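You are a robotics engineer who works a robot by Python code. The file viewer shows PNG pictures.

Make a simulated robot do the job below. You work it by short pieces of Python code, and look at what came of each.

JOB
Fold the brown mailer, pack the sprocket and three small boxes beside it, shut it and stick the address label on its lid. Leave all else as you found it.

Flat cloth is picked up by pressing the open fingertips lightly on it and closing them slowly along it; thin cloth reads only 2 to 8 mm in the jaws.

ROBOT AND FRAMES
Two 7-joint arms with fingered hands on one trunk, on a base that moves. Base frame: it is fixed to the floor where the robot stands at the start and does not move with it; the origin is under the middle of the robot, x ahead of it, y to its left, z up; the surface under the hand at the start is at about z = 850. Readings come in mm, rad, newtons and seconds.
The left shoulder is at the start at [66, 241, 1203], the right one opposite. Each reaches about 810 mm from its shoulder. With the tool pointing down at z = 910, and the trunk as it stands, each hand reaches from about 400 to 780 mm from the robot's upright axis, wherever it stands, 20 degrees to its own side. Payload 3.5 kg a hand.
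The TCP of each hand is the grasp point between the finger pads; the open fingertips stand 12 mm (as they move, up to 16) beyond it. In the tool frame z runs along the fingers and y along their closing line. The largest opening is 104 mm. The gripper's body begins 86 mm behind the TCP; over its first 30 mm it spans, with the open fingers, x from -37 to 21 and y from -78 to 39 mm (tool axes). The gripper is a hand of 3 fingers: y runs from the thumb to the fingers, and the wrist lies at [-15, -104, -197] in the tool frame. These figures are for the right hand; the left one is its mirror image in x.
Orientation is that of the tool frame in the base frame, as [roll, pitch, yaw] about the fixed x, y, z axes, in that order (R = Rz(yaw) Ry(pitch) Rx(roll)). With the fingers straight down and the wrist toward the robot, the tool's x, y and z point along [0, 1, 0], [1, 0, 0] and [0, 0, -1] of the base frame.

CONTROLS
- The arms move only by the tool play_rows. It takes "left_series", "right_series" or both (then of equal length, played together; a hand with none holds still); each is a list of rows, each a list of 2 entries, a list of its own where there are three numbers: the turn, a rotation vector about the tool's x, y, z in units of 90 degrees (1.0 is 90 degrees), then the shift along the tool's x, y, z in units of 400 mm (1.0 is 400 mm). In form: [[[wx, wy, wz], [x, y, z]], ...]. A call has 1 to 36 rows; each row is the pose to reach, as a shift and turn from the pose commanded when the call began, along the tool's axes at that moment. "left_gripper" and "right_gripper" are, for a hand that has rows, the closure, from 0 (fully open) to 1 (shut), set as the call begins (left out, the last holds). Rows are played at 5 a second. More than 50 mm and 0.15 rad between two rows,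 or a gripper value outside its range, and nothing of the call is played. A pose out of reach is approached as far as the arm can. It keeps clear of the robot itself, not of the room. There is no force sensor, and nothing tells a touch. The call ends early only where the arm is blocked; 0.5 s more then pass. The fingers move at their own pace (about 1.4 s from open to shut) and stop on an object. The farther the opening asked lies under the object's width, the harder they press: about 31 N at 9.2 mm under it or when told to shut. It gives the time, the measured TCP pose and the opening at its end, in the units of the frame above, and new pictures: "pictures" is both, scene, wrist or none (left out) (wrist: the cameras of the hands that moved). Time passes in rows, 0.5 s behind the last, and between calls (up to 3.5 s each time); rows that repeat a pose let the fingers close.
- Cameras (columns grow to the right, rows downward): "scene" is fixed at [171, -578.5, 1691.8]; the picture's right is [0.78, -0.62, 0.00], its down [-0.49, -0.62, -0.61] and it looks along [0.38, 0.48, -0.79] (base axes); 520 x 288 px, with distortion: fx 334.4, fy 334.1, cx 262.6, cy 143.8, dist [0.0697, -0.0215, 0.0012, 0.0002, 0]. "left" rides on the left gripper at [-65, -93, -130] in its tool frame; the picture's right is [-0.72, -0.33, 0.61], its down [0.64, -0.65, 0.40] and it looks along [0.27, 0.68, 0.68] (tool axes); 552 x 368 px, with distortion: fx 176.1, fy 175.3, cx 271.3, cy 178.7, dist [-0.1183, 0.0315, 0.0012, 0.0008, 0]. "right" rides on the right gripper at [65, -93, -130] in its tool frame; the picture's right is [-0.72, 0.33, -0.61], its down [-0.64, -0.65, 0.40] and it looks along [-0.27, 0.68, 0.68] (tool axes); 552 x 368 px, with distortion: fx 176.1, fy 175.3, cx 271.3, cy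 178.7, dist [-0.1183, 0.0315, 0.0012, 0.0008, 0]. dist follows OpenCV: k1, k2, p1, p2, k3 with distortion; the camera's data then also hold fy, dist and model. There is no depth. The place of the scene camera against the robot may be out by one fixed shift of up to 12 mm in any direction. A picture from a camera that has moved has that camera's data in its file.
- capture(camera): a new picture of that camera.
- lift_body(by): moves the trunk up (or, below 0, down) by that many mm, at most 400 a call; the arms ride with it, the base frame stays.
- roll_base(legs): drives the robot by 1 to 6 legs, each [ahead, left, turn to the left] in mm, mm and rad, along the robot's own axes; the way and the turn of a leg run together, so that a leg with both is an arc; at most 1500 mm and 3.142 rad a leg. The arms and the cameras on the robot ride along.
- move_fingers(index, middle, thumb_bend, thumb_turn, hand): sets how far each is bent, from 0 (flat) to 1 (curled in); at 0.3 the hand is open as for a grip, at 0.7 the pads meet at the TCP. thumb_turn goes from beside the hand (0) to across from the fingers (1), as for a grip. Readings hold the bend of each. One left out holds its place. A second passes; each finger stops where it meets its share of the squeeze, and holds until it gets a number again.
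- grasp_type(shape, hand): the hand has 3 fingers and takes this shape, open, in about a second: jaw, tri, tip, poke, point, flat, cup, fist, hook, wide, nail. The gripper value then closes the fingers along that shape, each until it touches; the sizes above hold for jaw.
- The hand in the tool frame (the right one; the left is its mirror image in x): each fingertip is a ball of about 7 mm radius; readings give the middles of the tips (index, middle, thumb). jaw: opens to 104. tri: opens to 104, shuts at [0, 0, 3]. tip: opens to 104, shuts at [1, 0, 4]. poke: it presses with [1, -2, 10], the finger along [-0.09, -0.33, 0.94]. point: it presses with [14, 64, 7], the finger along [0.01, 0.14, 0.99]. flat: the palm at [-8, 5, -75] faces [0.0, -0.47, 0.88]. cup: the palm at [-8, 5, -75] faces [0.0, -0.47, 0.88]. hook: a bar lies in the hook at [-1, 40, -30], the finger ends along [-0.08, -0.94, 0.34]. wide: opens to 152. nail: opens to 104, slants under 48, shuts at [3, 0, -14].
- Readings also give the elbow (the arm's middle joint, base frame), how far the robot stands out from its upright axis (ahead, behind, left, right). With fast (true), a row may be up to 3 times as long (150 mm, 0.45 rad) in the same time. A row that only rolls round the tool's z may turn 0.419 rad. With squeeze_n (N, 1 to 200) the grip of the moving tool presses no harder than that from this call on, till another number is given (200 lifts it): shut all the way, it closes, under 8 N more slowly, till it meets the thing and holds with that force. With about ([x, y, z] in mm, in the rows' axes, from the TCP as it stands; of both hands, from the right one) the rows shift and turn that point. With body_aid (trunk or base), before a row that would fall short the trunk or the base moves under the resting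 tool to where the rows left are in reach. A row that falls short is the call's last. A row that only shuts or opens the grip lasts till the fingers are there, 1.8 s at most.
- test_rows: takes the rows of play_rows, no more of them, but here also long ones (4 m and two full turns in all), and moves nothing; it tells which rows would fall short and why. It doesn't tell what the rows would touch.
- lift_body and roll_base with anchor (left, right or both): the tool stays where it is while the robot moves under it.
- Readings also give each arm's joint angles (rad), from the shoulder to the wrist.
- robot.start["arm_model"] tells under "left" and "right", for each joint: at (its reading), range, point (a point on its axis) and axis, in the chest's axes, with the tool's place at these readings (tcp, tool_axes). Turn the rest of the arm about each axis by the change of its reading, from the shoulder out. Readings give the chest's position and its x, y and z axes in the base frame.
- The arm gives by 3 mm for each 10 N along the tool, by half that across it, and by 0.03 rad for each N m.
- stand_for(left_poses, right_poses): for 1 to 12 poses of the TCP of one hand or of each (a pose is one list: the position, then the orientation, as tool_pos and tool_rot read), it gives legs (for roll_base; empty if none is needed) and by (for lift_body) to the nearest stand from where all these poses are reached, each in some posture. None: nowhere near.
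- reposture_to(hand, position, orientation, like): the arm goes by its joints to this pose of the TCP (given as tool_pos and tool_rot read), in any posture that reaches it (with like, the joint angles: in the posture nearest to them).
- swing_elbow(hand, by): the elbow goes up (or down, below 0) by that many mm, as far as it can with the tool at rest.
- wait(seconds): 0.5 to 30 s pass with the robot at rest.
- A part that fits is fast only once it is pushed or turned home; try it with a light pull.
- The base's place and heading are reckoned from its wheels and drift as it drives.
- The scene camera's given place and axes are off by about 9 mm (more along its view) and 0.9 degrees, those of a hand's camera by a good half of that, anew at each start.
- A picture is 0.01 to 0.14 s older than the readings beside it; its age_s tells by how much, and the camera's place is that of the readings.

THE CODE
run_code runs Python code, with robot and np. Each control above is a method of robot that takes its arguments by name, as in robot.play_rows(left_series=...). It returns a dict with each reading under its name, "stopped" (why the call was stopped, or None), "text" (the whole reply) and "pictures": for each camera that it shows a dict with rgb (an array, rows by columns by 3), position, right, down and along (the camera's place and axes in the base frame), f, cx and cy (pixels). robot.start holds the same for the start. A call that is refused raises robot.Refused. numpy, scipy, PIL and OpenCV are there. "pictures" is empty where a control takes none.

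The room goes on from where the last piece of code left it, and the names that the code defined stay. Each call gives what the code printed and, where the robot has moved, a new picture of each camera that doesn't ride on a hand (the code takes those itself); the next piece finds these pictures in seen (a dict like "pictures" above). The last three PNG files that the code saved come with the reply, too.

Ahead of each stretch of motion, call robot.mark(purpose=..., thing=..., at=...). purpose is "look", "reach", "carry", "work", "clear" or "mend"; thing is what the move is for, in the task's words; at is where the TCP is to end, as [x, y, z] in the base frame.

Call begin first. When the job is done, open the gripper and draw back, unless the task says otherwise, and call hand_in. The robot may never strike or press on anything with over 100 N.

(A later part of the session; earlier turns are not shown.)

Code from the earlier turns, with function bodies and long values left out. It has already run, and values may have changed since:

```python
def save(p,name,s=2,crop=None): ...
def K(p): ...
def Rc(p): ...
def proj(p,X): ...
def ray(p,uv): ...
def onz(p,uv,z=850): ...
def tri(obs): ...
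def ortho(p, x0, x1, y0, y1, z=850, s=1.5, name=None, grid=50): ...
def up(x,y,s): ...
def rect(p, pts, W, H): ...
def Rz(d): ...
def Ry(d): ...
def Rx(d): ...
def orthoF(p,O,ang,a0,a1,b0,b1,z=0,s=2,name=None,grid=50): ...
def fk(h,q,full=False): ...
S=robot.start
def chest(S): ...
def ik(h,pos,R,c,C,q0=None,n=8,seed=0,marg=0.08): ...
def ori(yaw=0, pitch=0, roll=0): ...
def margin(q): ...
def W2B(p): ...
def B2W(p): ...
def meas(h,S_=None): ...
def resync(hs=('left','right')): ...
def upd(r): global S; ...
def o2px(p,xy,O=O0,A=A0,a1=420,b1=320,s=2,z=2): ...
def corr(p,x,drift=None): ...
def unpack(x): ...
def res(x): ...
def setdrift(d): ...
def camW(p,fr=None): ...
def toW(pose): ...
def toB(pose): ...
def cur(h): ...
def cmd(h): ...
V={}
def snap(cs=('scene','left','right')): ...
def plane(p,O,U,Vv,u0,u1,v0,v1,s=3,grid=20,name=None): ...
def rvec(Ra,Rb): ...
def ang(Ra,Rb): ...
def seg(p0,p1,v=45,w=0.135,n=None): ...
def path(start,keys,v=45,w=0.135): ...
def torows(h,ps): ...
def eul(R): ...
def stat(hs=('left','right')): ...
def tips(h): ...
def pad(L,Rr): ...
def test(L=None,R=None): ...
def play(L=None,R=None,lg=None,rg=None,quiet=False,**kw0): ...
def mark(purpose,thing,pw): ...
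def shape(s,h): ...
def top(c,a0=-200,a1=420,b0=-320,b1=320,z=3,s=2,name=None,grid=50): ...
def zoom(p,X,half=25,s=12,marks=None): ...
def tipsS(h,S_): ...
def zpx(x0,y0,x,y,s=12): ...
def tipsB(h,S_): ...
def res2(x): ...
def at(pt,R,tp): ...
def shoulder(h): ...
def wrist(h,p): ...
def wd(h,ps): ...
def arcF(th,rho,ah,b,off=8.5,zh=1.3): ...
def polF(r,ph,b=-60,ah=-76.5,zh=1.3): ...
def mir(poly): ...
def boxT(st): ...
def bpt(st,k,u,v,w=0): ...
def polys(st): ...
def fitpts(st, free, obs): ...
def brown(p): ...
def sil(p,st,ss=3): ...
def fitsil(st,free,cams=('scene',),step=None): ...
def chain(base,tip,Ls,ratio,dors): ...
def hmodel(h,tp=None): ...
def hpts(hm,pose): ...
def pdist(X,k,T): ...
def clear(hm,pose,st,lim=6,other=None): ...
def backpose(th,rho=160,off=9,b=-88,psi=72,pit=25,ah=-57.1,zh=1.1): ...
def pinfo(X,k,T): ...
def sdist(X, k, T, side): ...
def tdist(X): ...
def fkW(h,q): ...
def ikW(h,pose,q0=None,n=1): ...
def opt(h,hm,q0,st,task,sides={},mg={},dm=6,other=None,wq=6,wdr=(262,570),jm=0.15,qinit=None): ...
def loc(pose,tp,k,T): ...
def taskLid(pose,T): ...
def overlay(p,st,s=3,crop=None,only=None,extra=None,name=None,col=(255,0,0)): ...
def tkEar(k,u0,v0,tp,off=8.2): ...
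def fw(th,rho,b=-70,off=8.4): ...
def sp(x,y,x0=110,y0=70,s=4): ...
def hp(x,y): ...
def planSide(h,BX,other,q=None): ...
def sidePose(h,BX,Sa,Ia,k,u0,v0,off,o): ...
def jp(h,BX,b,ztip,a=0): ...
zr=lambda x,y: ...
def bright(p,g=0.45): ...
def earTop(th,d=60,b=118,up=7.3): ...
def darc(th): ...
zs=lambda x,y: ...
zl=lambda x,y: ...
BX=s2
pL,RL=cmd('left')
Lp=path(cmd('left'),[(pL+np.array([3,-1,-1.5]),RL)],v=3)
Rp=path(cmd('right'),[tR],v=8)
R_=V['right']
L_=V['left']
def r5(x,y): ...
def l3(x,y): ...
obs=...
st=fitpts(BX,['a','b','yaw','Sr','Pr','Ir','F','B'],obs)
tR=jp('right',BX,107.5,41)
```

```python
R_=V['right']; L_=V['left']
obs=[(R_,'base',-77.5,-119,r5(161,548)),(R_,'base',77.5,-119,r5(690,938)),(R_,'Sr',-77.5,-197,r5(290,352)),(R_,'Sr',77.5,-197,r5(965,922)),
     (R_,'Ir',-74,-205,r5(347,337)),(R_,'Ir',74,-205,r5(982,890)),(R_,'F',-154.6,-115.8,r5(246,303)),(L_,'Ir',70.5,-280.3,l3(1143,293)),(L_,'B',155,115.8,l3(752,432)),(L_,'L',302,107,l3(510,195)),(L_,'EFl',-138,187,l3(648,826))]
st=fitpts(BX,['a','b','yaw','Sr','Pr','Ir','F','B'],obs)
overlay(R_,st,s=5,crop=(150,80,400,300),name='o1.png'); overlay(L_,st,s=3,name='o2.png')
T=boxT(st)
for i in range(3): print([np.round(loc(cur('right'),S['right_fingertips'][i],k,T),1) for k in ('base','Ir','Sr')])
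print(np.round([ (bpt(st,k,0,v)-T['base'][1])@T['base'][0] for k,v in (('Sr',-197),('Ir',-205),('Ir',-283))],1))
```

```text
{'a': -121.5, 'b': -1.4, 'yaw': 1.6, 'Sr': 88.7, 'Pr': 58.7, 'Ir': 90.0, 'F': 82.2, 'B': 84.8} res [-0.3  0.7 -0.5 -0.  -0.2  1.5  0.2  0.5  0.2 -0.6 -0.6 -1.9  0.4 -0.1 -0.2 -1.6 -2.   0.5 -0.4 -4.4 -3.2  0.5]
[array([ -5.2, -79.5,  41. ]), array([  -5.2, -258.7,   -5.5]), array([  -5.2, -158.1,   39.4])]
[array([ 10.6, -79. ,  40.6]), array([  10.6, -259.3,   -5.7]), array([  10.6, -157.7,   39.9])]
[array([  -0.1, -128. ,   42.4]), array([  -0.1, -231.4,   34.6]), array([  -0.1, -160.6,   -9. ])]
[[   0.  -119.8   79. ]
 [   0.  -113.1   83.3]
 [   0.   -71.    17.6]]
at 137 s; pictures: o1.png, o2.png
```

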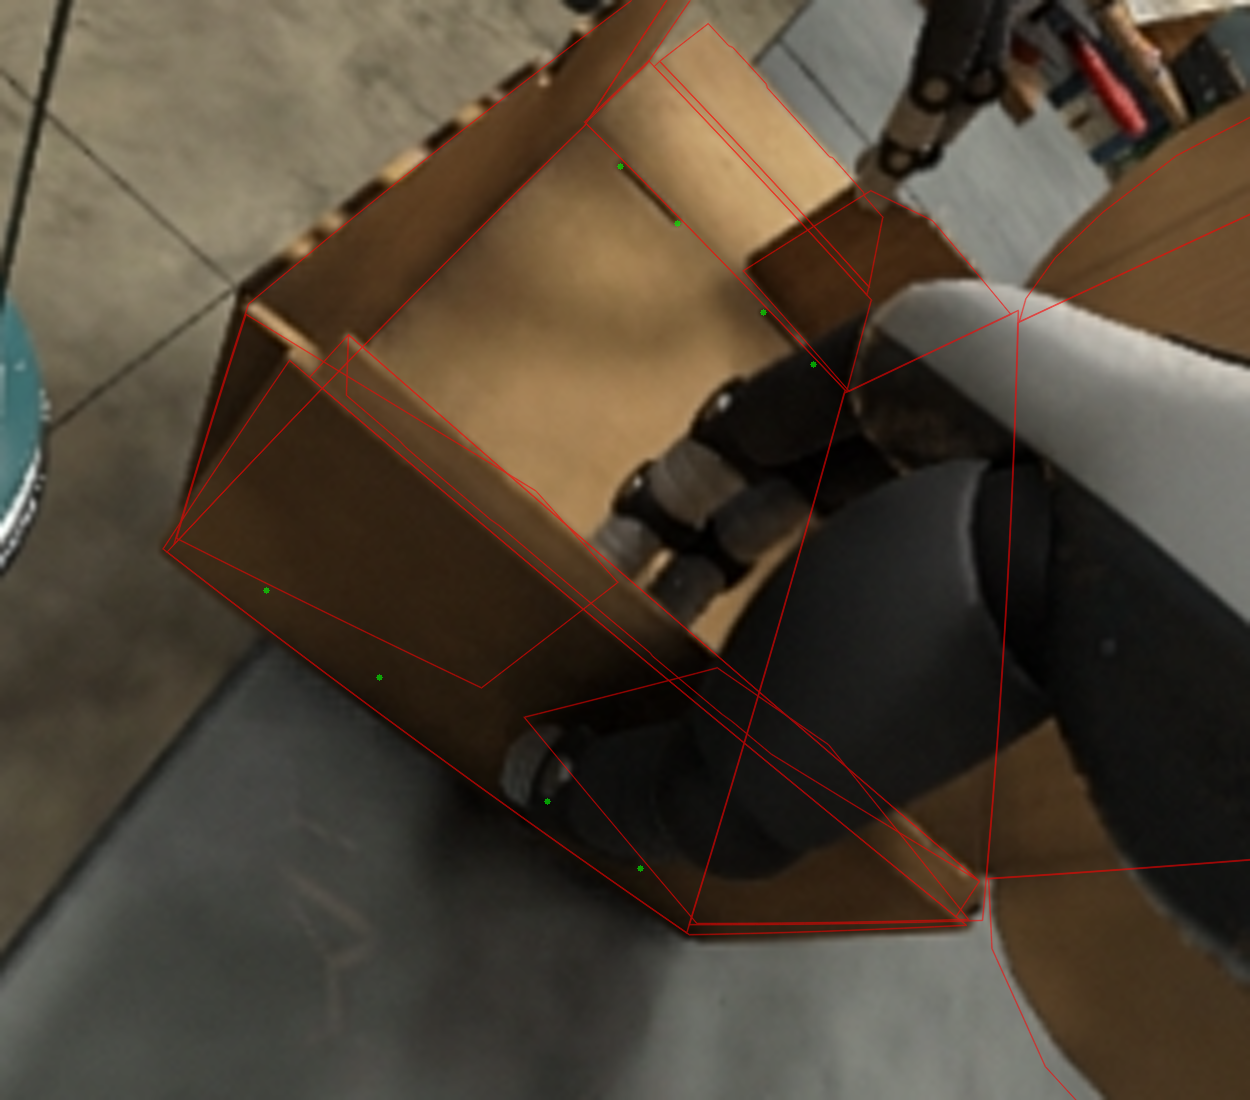

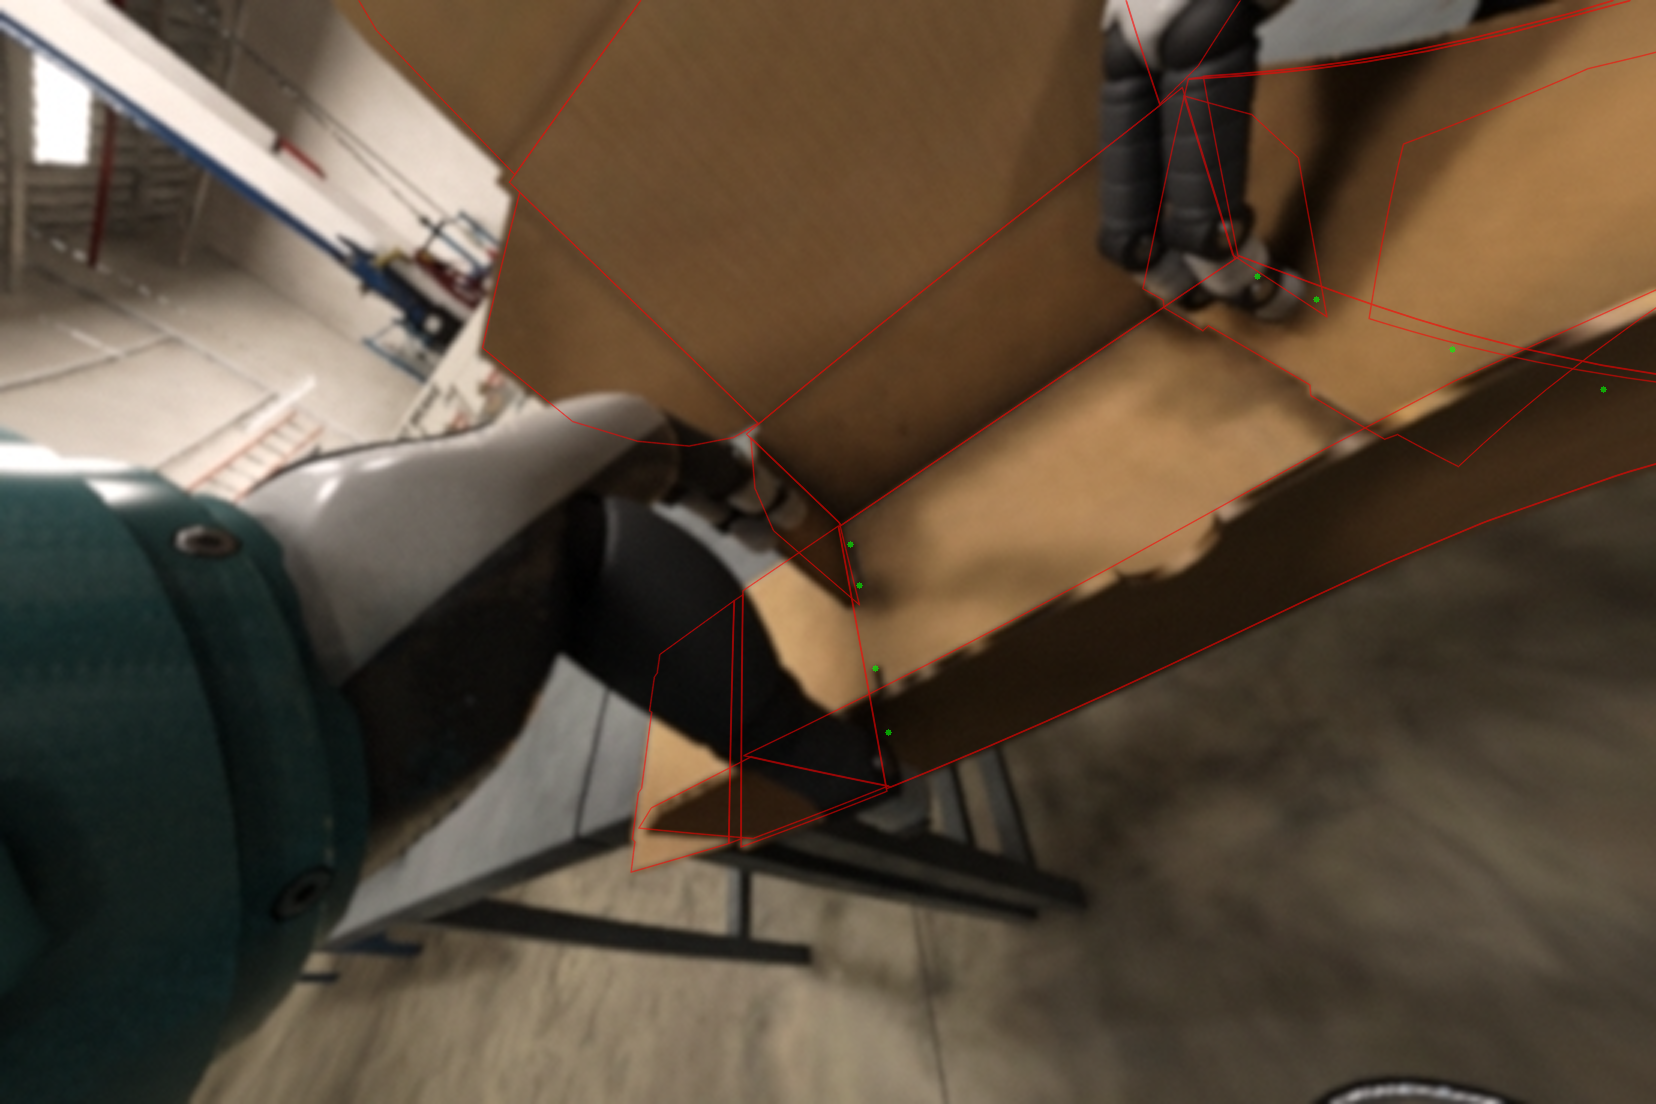

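```python
BX.update({k:st[k] for k in ('a','b','yaw','Sr','Pr','Ir','F','B')})
t1=jp('right',BX,109,35); t2=jp('right',BX,112.5,29); print(t2[0])
mark('work','mailer: lock the right side wall tabs',t2[0])
play(R=[t1,t2,t2,t2,t2],rg=1.0,squeeze_n=18)
stat(['left'])
snap()
overlay(V['right'],None,s=5,crop=(150,80,400,300),name='o1.png'); save(V['left'],'o2.png',3)
```

```text
[-118.35881564 -113.85613794   35.        ]
right at [-118.8 -112.4   38.8] [91.8 -0.9 -0.2] dev [-0.4  1.5  3.8] 0.9deg open 36.2 q [ 0.89  0.61 -0.82  1.74  1.41 -1.4  -0.81]
   tips [[-124.5, -85.6, 34.2], [-108.5, -85.1, 34.3], [-118.4, -135.4, 37.3]] tool [[4.9, 27.0, 4.2], [-11.1, 27.0, 4.1], [0.4, -23.0, 1.9]]
left at [-174.3   89.8   67.2] [11.6 10.3 -0.9] dev [3.6 0.7 3.1] 1.0deg open 100.5 q [ 1.62  0.35 -1.98  2.37  0.57 -1.88  2.27]
   tips [[-115.6, 95.8, 75.4], [-119.8, 112.7, 74.8], [-228.6, 77.0, 54.5]] tool [[-6.0, 59.2, 2.5], [11.4, 58.4, 2.7], [-1.4, -57.2, 2.5]]
at 138 s; pictures: scene, o1.png, o2.png
```

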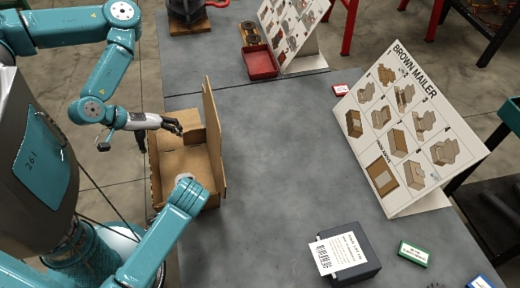

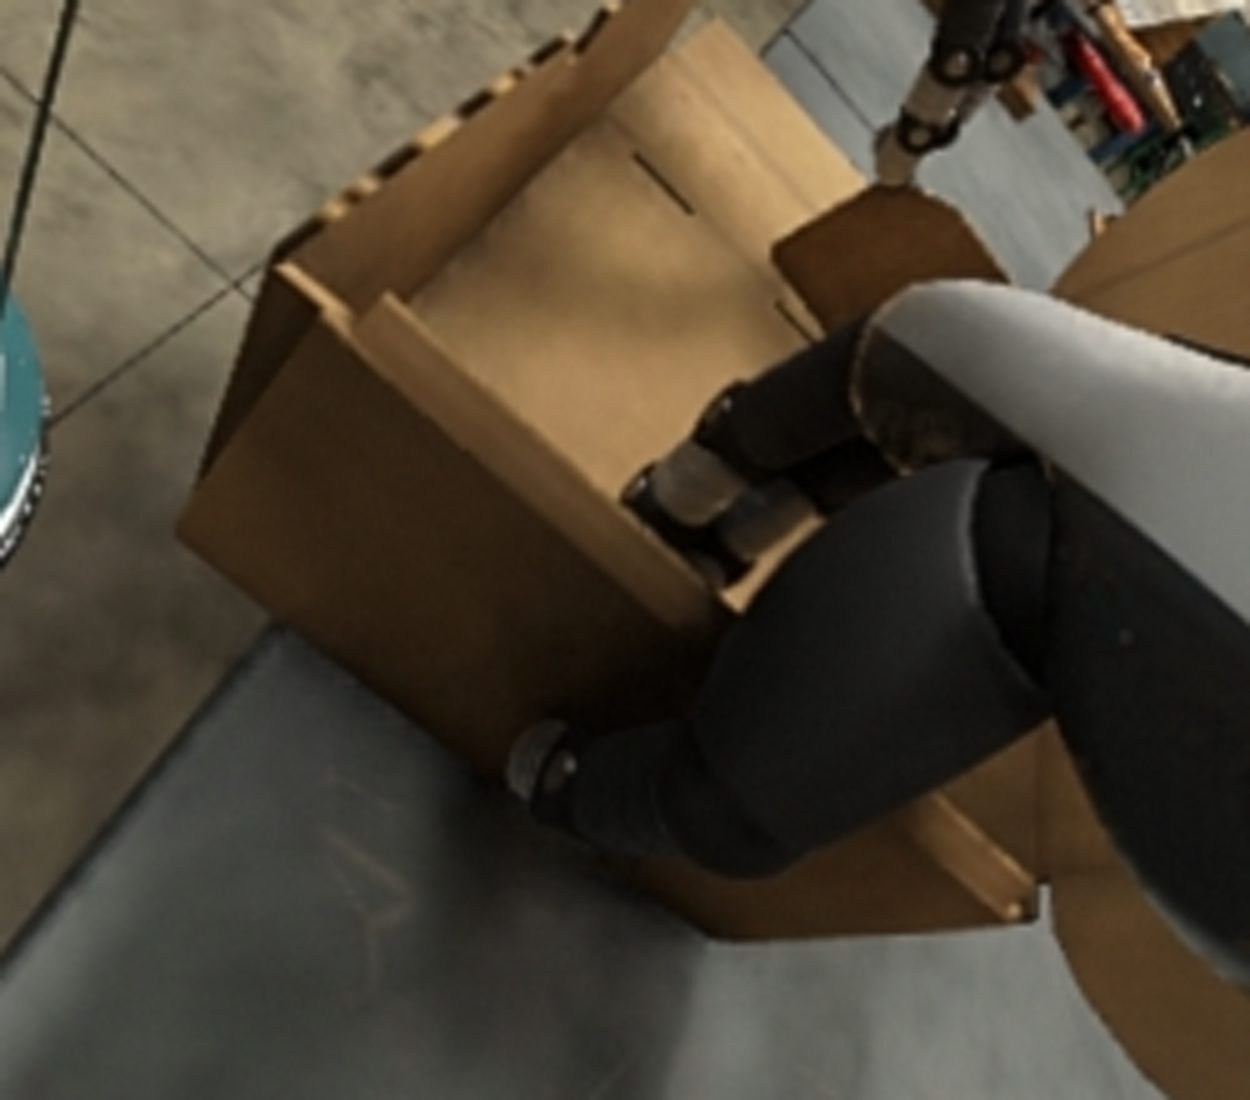

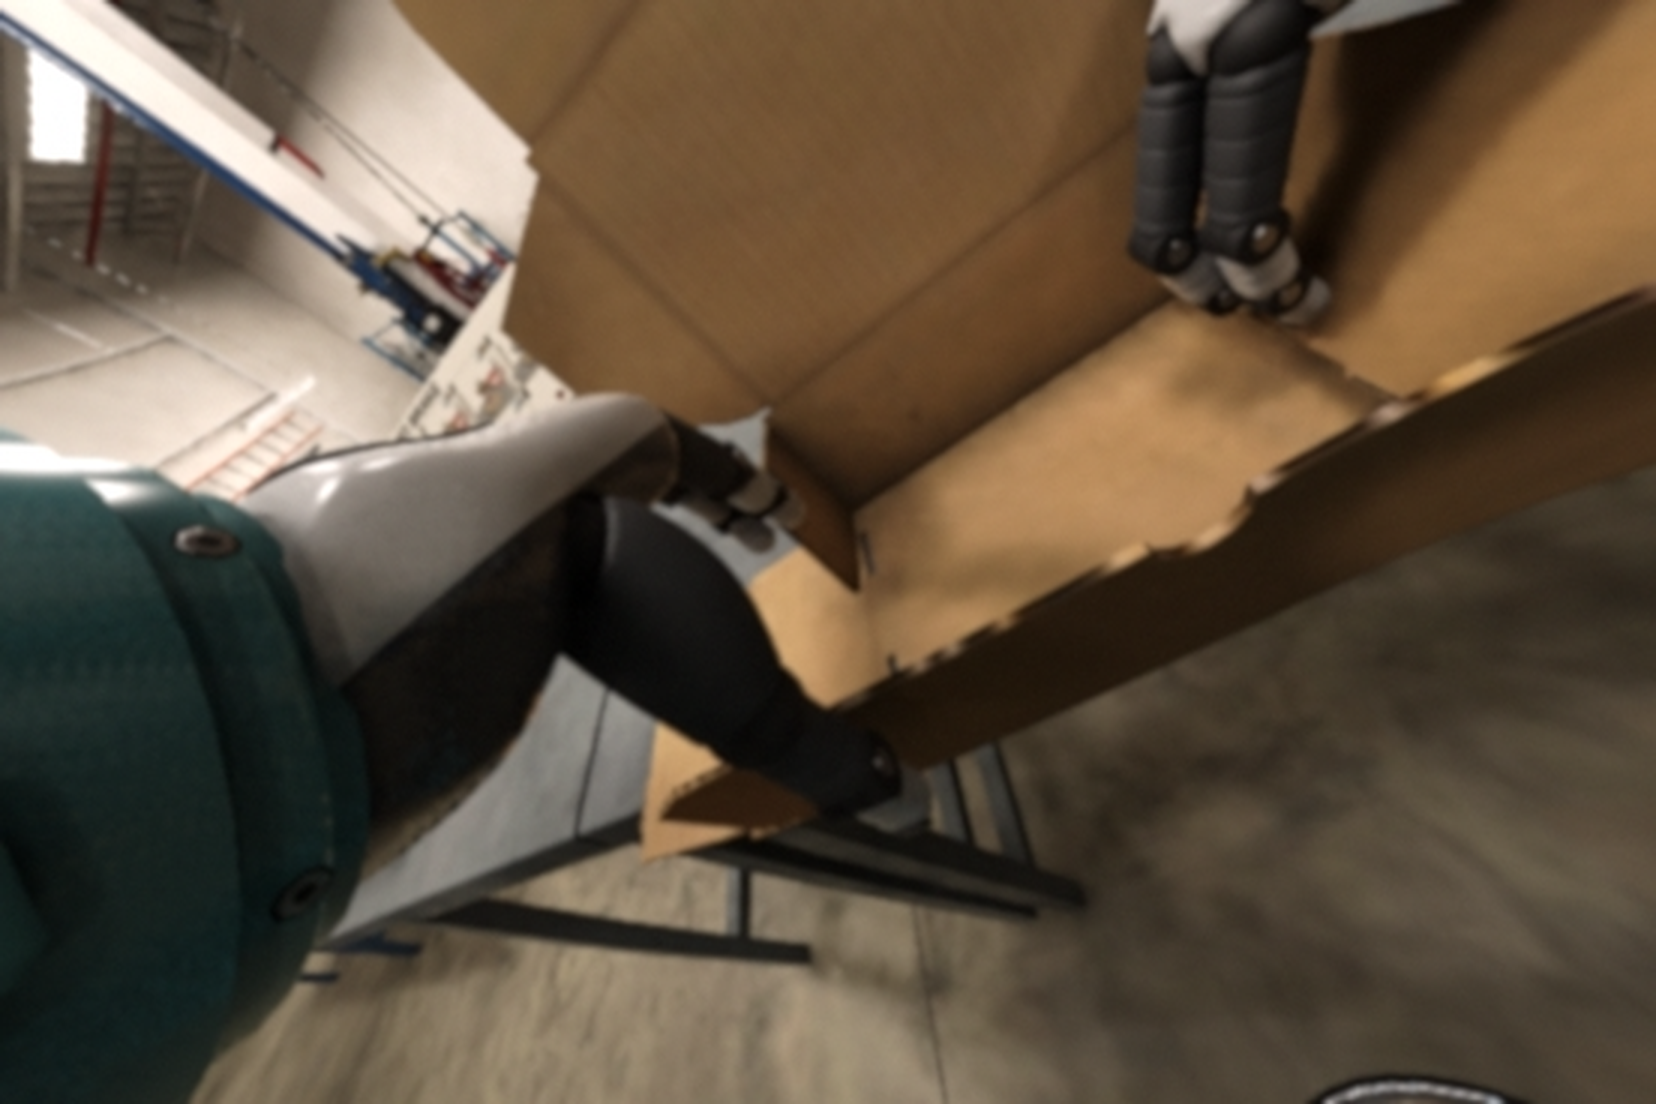

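```python
R_=V['right']; L_=V['left']
obs=[(R_,'base',-77.5,-119,r5(176,534)),(R_,'base',77.5,-119,r5(712,938)),(R_,'Sr',-77.5,-197,r5(322,312)),(R_,'Sr',77.5,-197,r5(1010,918)),
     (R_,'Ir',-74,-205,r5(388,296)),(R_,'Ir',74,-205,r5(1036,884)),(R_,'F',-154.6,-115.8,r5(278,266)),(L_,'Ir',70.5,-280.3,l3(1170,285)),(L_,'B',155,115.8,l3(768,412)),(L_,'L',302,107,l3(538,175)),(L_,'EFl',-138,187,l3(660,815))]
st=fitpts(BX,['a','b','yaw','Sr','Pr','Ir','F','B'],obs)
overlay(bright(R_),None,s=12,crop=(175,115,275,205),name='o1.png'); overlay(L_,st,s=3,name='o2.png'); overlay(bright(R_),None,s=14,crop=(310,215,390,280),name='o3.png')
T=boxT(st)
for i in range(3): print([np.round(loc(cur('right'),S['right_fingertips'][i],k,T),1) for k in ('base','Ir','Sr')])
print(np.round([ (bpt(st,k,0,v)-T['base'][1])@T['base'][0] for k,v in (('Sr',-197),('Ir',-205),('Ir',-283))],1))
print(S['text'])
```

```text
{'a': -120.5, 'b': -9.5, 'yaw': 1.8, 'Sr': 88.9, 'Pr': 65.0, 'Ir': 86.5, 'F': 82.6, 'B': 80.6} res [-0.9  0.3  0.9  0.1  0.3  1.4  1.3  0.1 -0.6 -0.3 -2.  -2.6  0.6 -0.6 -0.6 -3.7 -2.6  1.4  0.8 -4.3 -1.5  0.4]
[array([ -6.4, -75.9,  33.1]), array([  -6.4, -266. ,   -7.2]), array([  -6.4, -150.3,   42.7])]
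[array([  9.6, -75.9,  33.2]), array([   9.6, -265.8,   -7.3]), array([   9.6, -150.4,   42.7])]
[array([  -1.9, -125.9,   36.2]), array([  -1.9, -238.6,   34.7]), array([  -1.9, -154.3,   -7.2])]
[[   0.  -119.5   79. ]
 [   0.  -112.3   82.5]
 [   0.   -73.8   14.7]]
clock: 137.9
left_tool_pos: [323.4, 87.6, 917.2]
left_tool_rot: [2.962, 0.015, 1.36]
left_opening: 100.5
left_shape: fingers
left_bend: [0.31, 0.3, 0.35, 0.97]
left_fingertips: [[-6.0, 59.2, 2.5], [11.4, 58.4, 2.7], [-1.4, -57.2, 2.5]]
left_joint angles: [1.616, 0.354, -1.977, 2.367, 0.569, -1.876, 2.274]
left_elbow: [393.4, 313.3, 1167.8]
right_tool_pos: [293.0, -119.8, 888.8]
right_tool_rot: [-3.126, 0.003, 2.76]
right_opening: 36.2
right_shape: jaw
right_bend: [0.56, 0.55, 0.57, 1.0]
right_fingertips: [[4.9, 27.0, 4.2], [-11.1, 27.0, 4.1], [0.4, -23.0, 1.9]]
right_joint angles: [0.89, 0.611, -0.822, 1.738, 1.412, -1.395, -0.806]
right_elbow: [4.8, -295.9, 1029.4]
right joints allow a turn about the tool's z of: [2.269, -2.618]
trunk travel left (down, up): [-300.0, 454.0]
robot x, y, heading: [-68.8, 172.4, -0.428]
stands out: [517.0, 240.0, 393.0, 473.0]
chest position: [-24.8, 153.3, 1205.5]
chest axes: [[0.9028, -0.4111, -0.1264], [0.4143, 0.9101, -0.0006], [0.1153, -0.0518, 0.992]]
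at 138 s; pictures: o1.png, o2.png, o3.png
```

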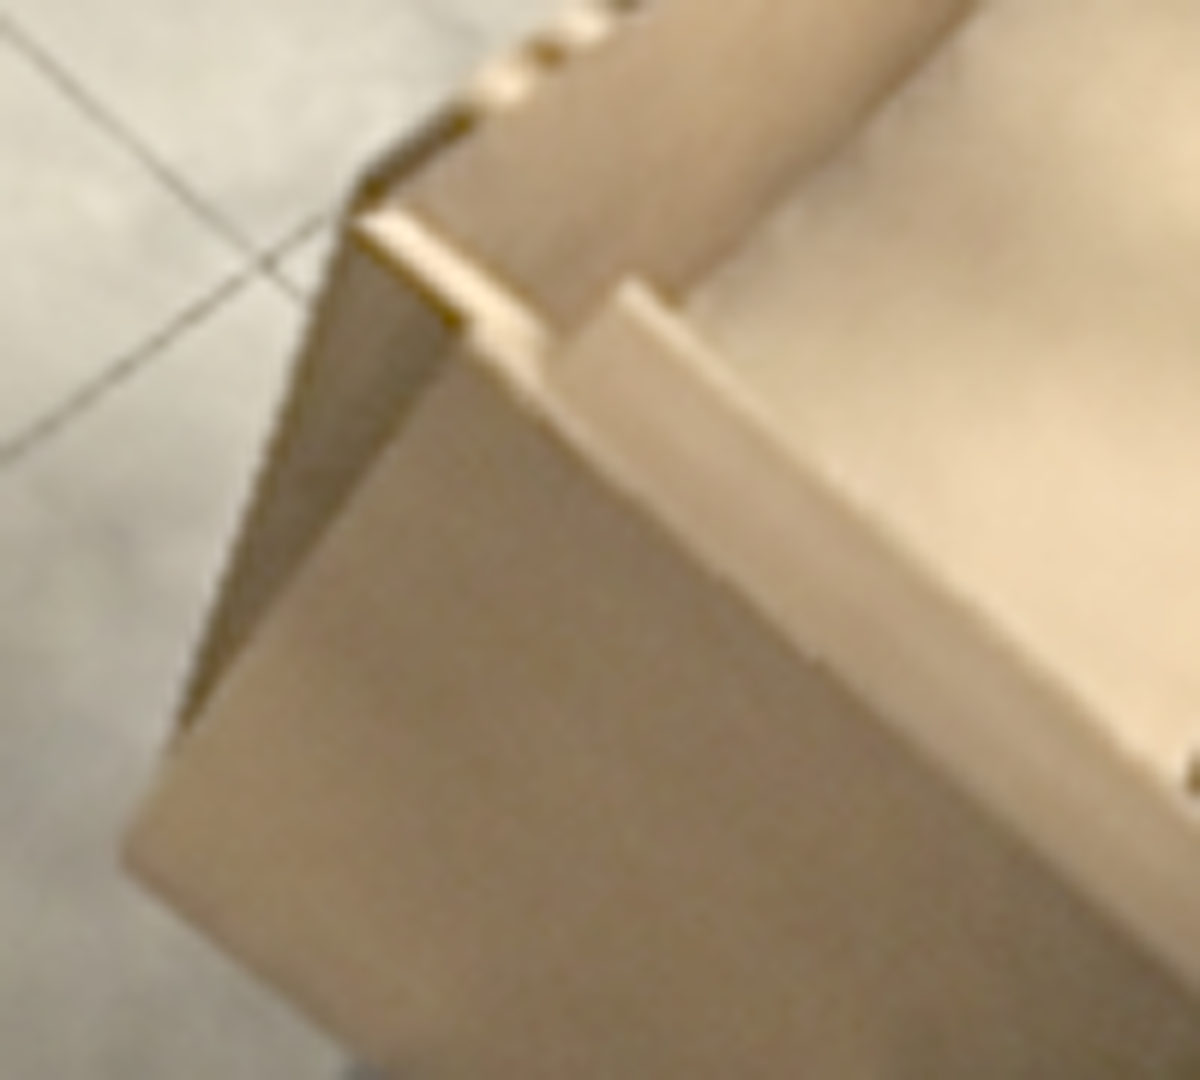

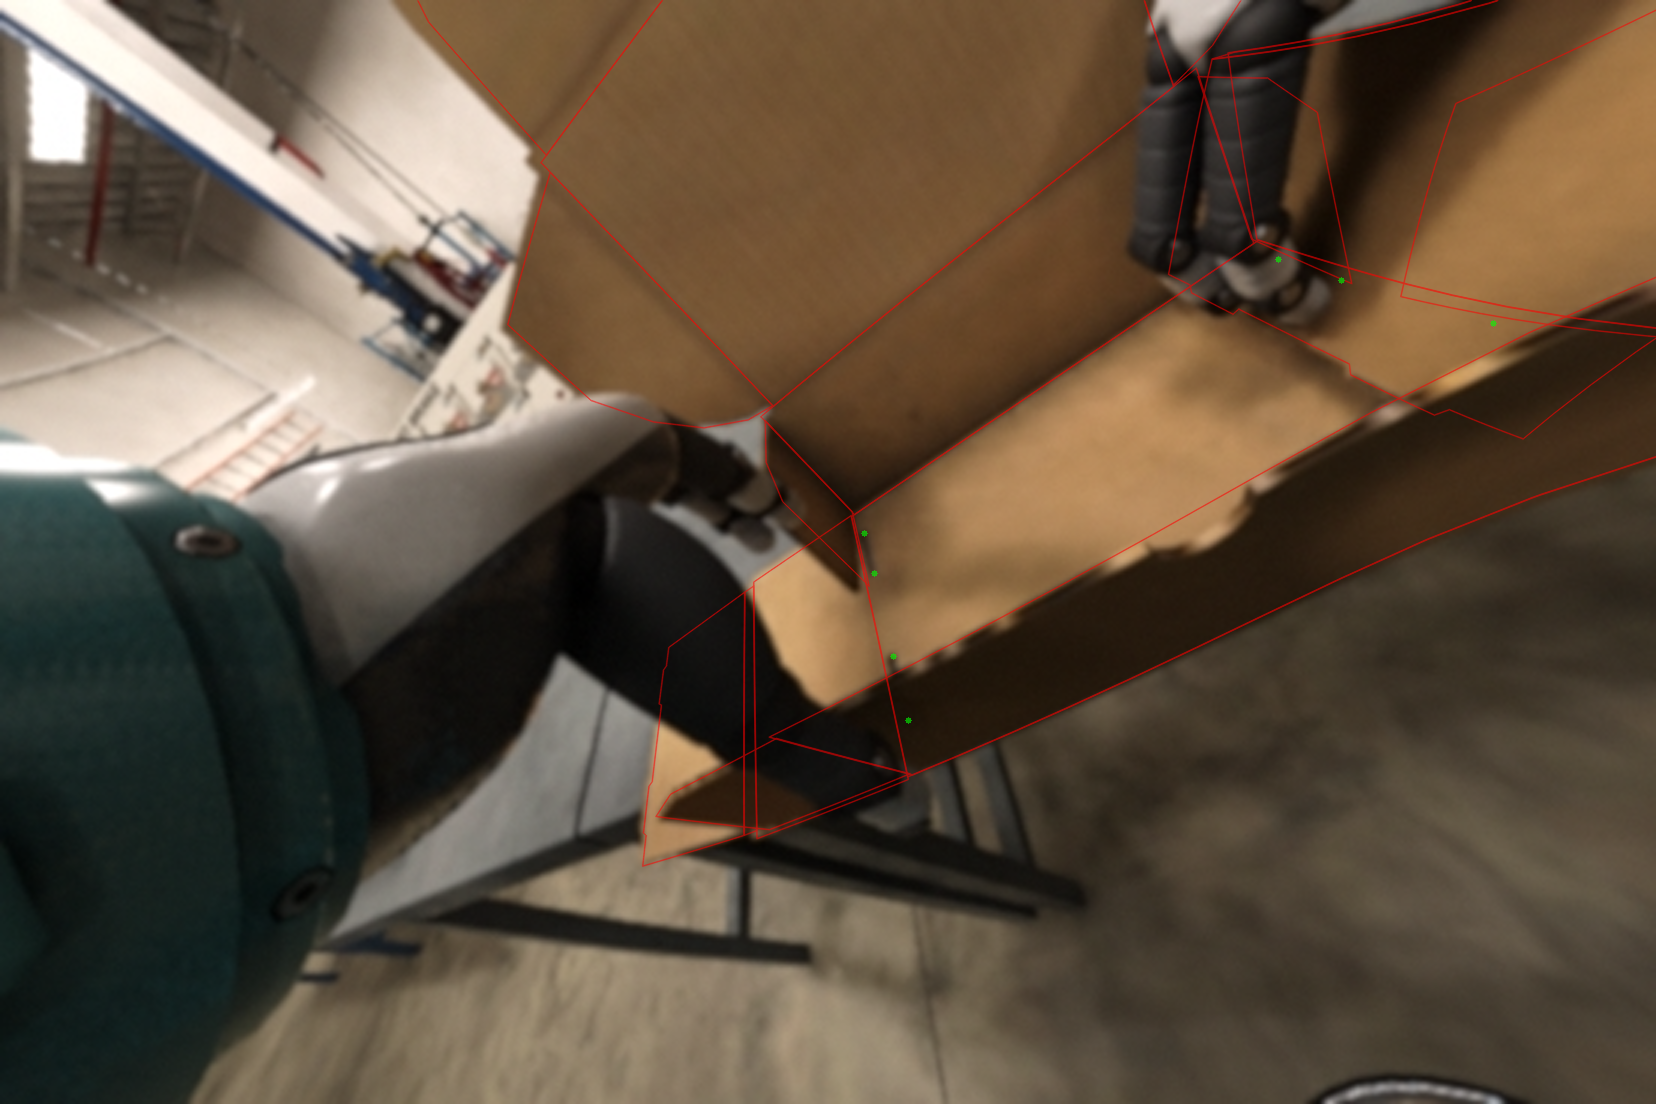

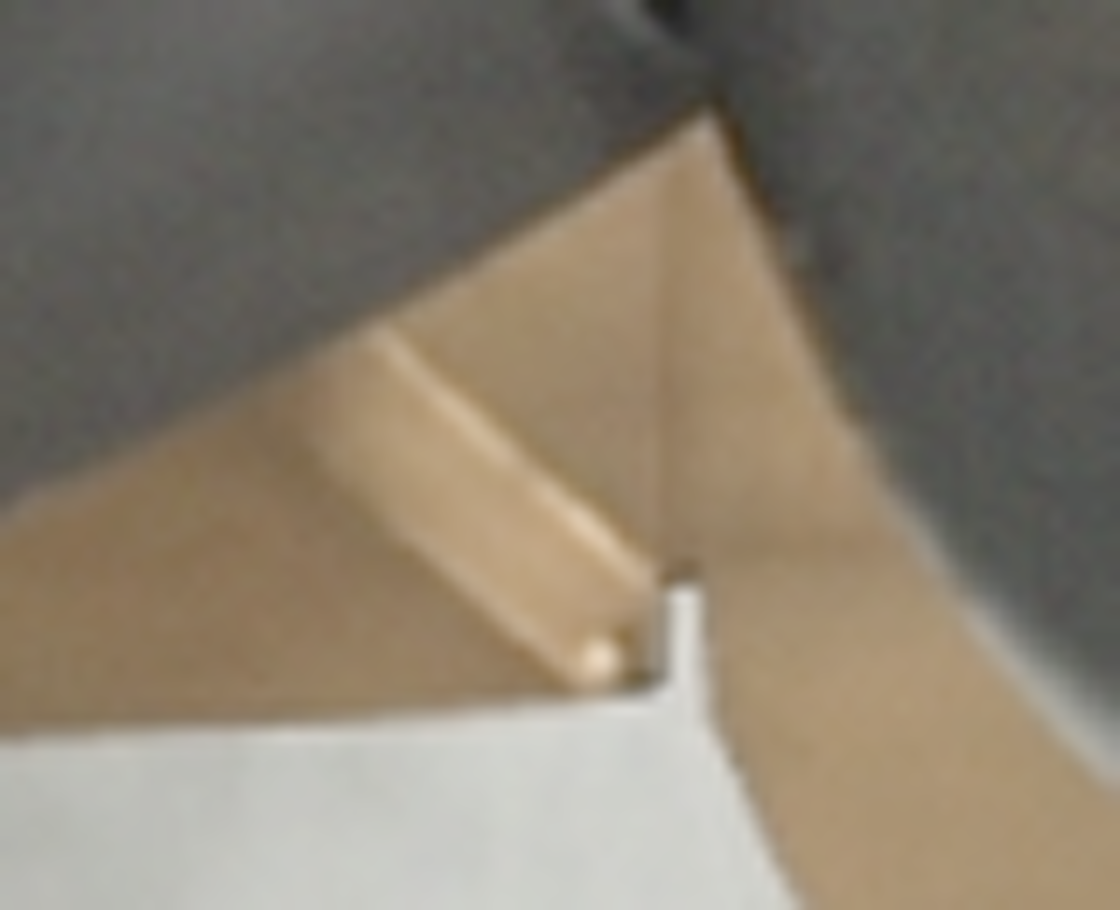

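```python
r=robot.capture(camera='right'); print(r['text']); print(list(r.keys()))
print(robot.start.keys())
```

```text
taken
['stopped', 'text', 'taken', 'pictures']
dict_keys(['stopped', 'text', 'clock', 'left_tool_pos', 'left_tool_rot', 'left_opening', 'left_shape', 'left_bend', 'left_fingertips', 'left_joint angles', 'left_elbow', 'right_tool_pos', 'right_tool_rot', 'right_opening', 'right_shape', 'right_bend', 'right_fingertips', 'right_joint angles', 'right_elbow', 'trunk travel left (down, up)', 'robot x, y, heading', 'stands out', 'chest position', 'chest axes', 'pictures', 'arm_model'])
at 138 s; pictures: none, as the robot has not moved
```

```python
BX.update({k:st[k] for k in ('a','b','yaw','Sr','Pr','Ir','F','B')})
t2=cmd('right')
mark('work','mailer: lock the right side wall tabs',t2[0])
play(R=[t2]*4,rg=1.0,squeeze_n=35)
stat(['left'])
snap()
overlay(V['right'],BX,s=5,crop=(150,80,400,300),name='o1.png'); save(V['left'],'o2.png',3)
```

```text
right at [-118.6 -112.5   38.8] [91.8 -1.  -0.1] dev [-0.3  1.4  3.8] 1.0deg open 36.9 q [ 0.89  0.61 -0.82  1.74  1.41 -1.4  -0.81]
   tips [[-126.0, -87.8, 35.0], [-108.0, -85.2, 36.0], [-118.3, -135.5, 37.3]] tool [[6.6, 25.0, 3.4], [-11.5, 27.0, 2.3], [0.4, -23.0, 1.9]]
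left at [-174.1   89.7   67.3] [11.6 10.3 -0.9] dev [3.7 0.6 3.2] 1.0deg open 100.5 q [ 1.62  0.35 -1.98  2.37  0.57 -1.88  2.27]
   tips [[-115.5, 95.8, 75.5], [-119.7, 112.7, 74.9], [-228.5, 76.9, 54.6]] tool [[-6.0, 59.2, 2.5], [11.4, 58.4, 2.7], [-1.4, -57.2, 2.5]]
at 139 s; pictures: scene, o1.png, o2.png
```

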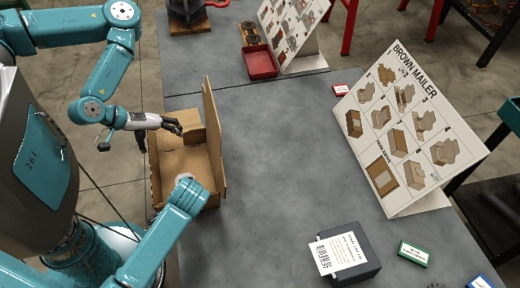

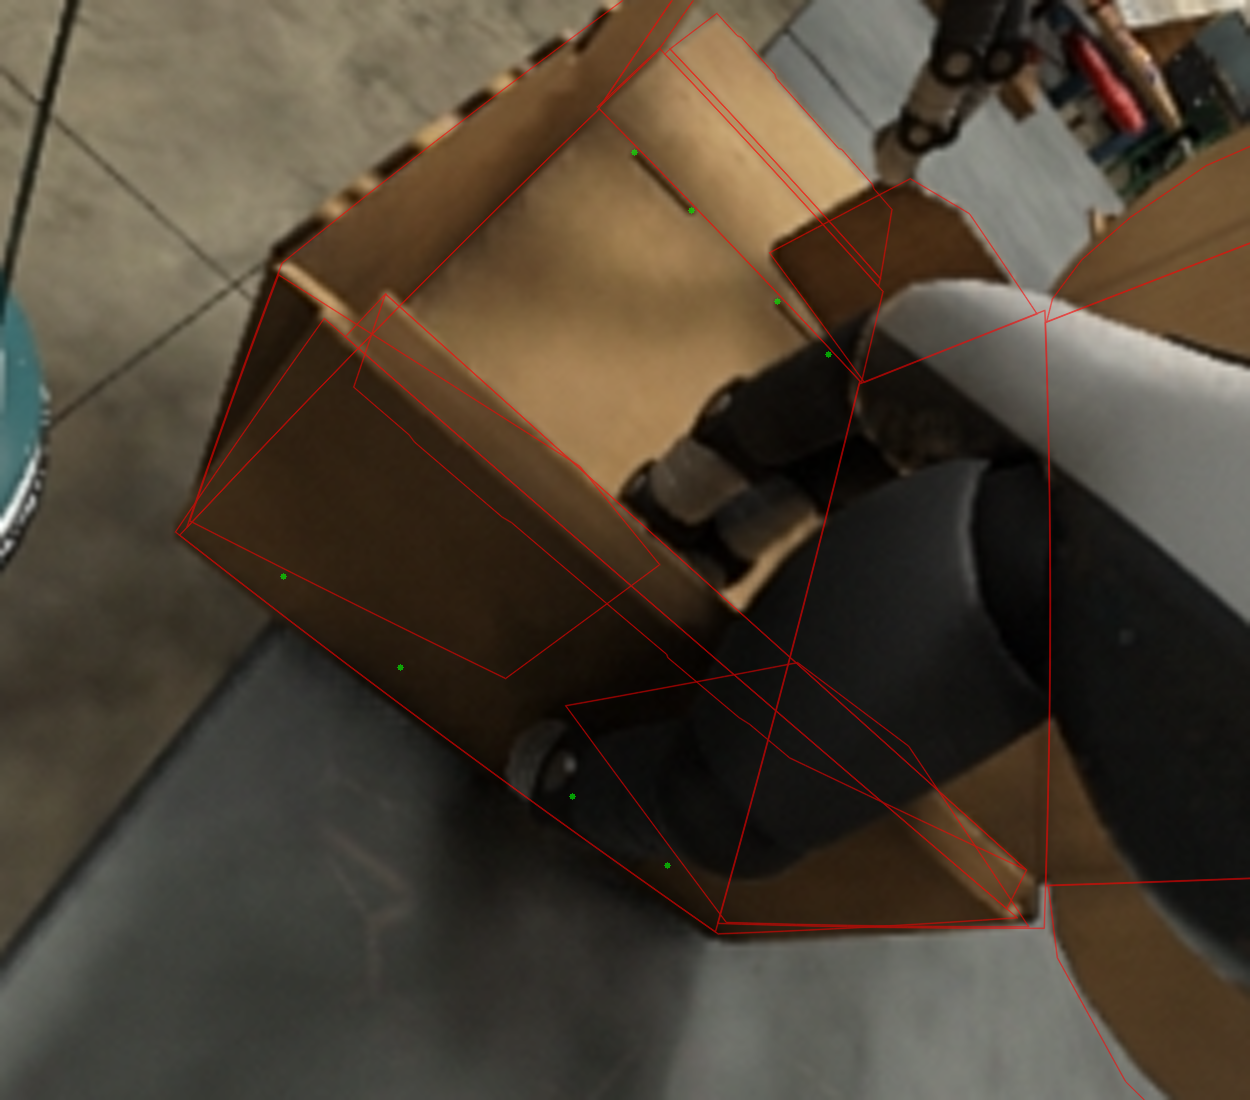

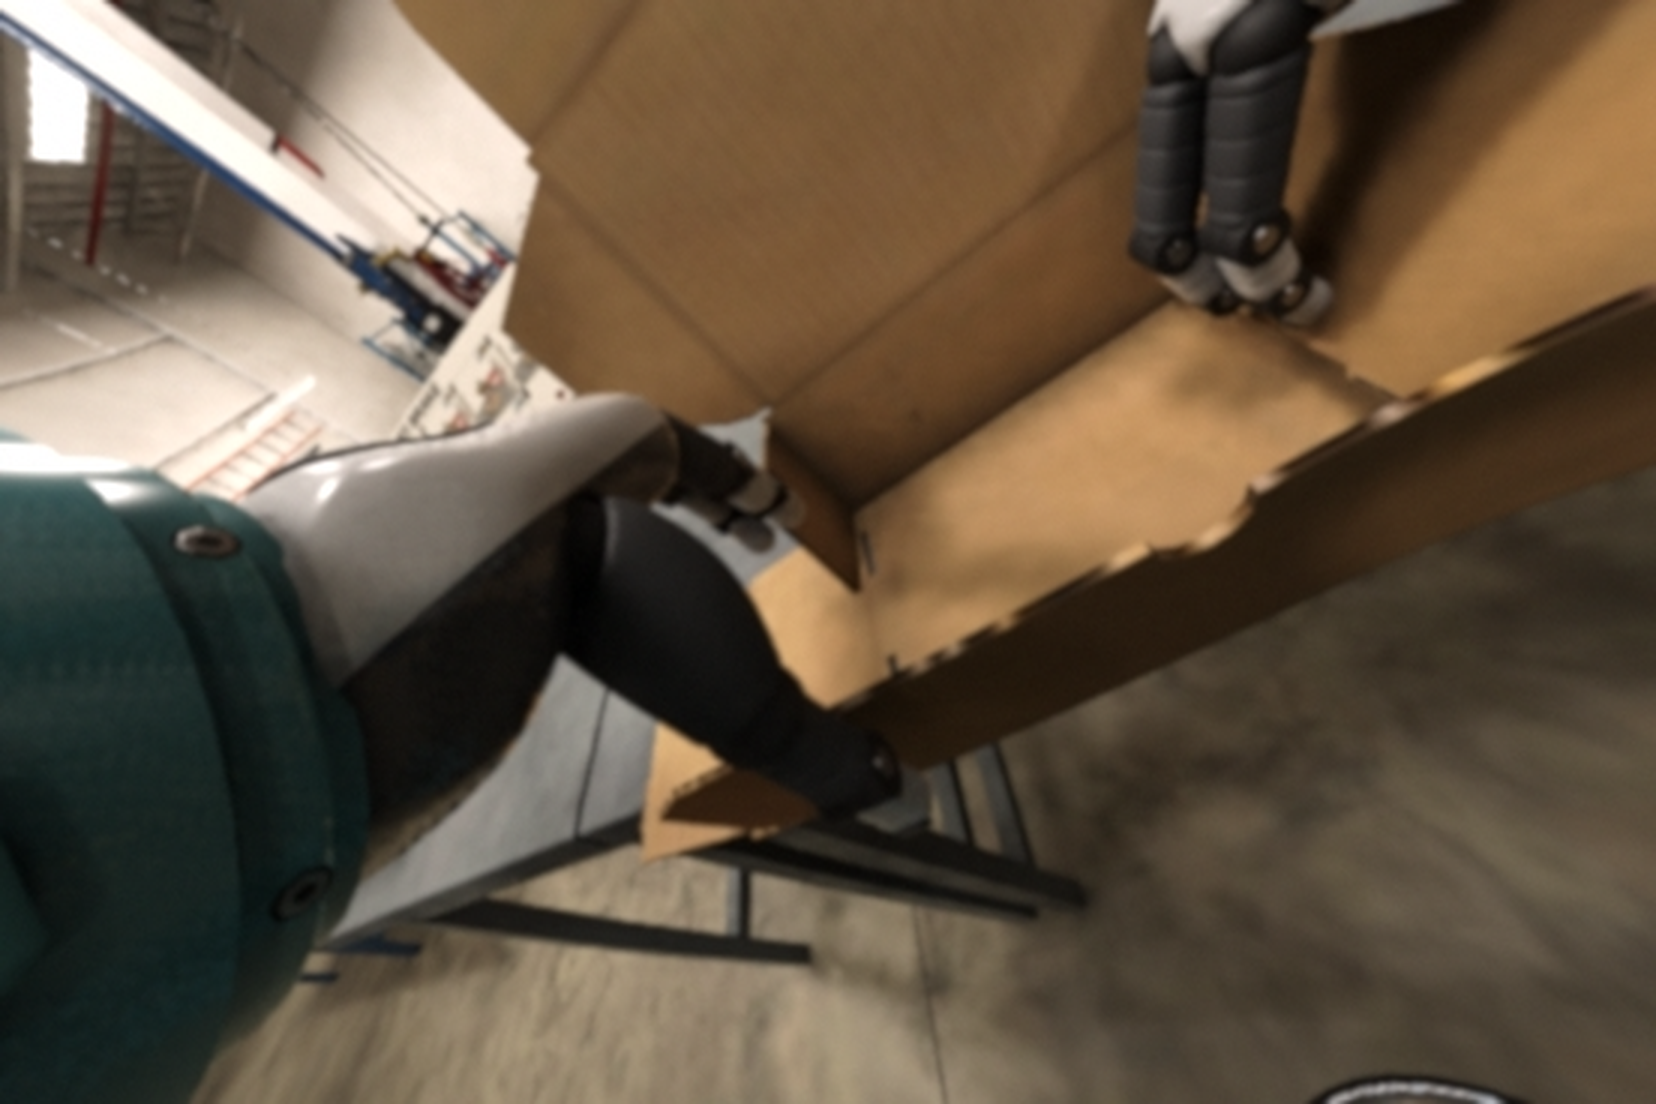

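```python
mark('work','mailer: lock the right side wall tabs',cur('right')[0])
upd(robot.move_fingers(index=0.82,middle=0.82,hand='right'))
stat(); print(S['right_bend'])
snap()
overlay(V['right'],BX,s=5,crop=(150,80,400,300),name='o1.png'); save(V['left'],'o2.png',3)
```

```text
left at [-174.3   89.8   67.4] [11.6 10.3 -0.9] dev [3.6 0.7 3.3] 1.0deg open 100.5 q [ 1.62  0.35 -1.98  2.37  0.57 -1.88  2.27]
   tips [[-115.6, 95.8, 75.6], [-119.8, 112.7, 75.0], [-228.6, 77.0, 54.7]] tool [[-6.0, 59.2, 2.5], [11.4, 58.4, 2.7], [-1.4, -57.2, 2.5]]
right at [-118.7 -113.4   38.4] [91.8 -0.9 -0.2] dev [-0.3  0.5  3.4] 0.9deg open 32.7 q [ 0.89  0.61 -0.82  1.74  1.41 -1.39 -0.81]
   tips [[-125.4, -91.3, 33.4], [-108.2, -90.1, 30.9], [-118.5, -137.8, 36.4]] tool [[6.1, 22.4, 4.6], [-11.2, 23.1, 7.2], [0.6, -24.4, 2.4]]
[0.57, 0.56, 0.57, 1.0]
at 140 s; pictures: scene, o1.png, o2.png
```

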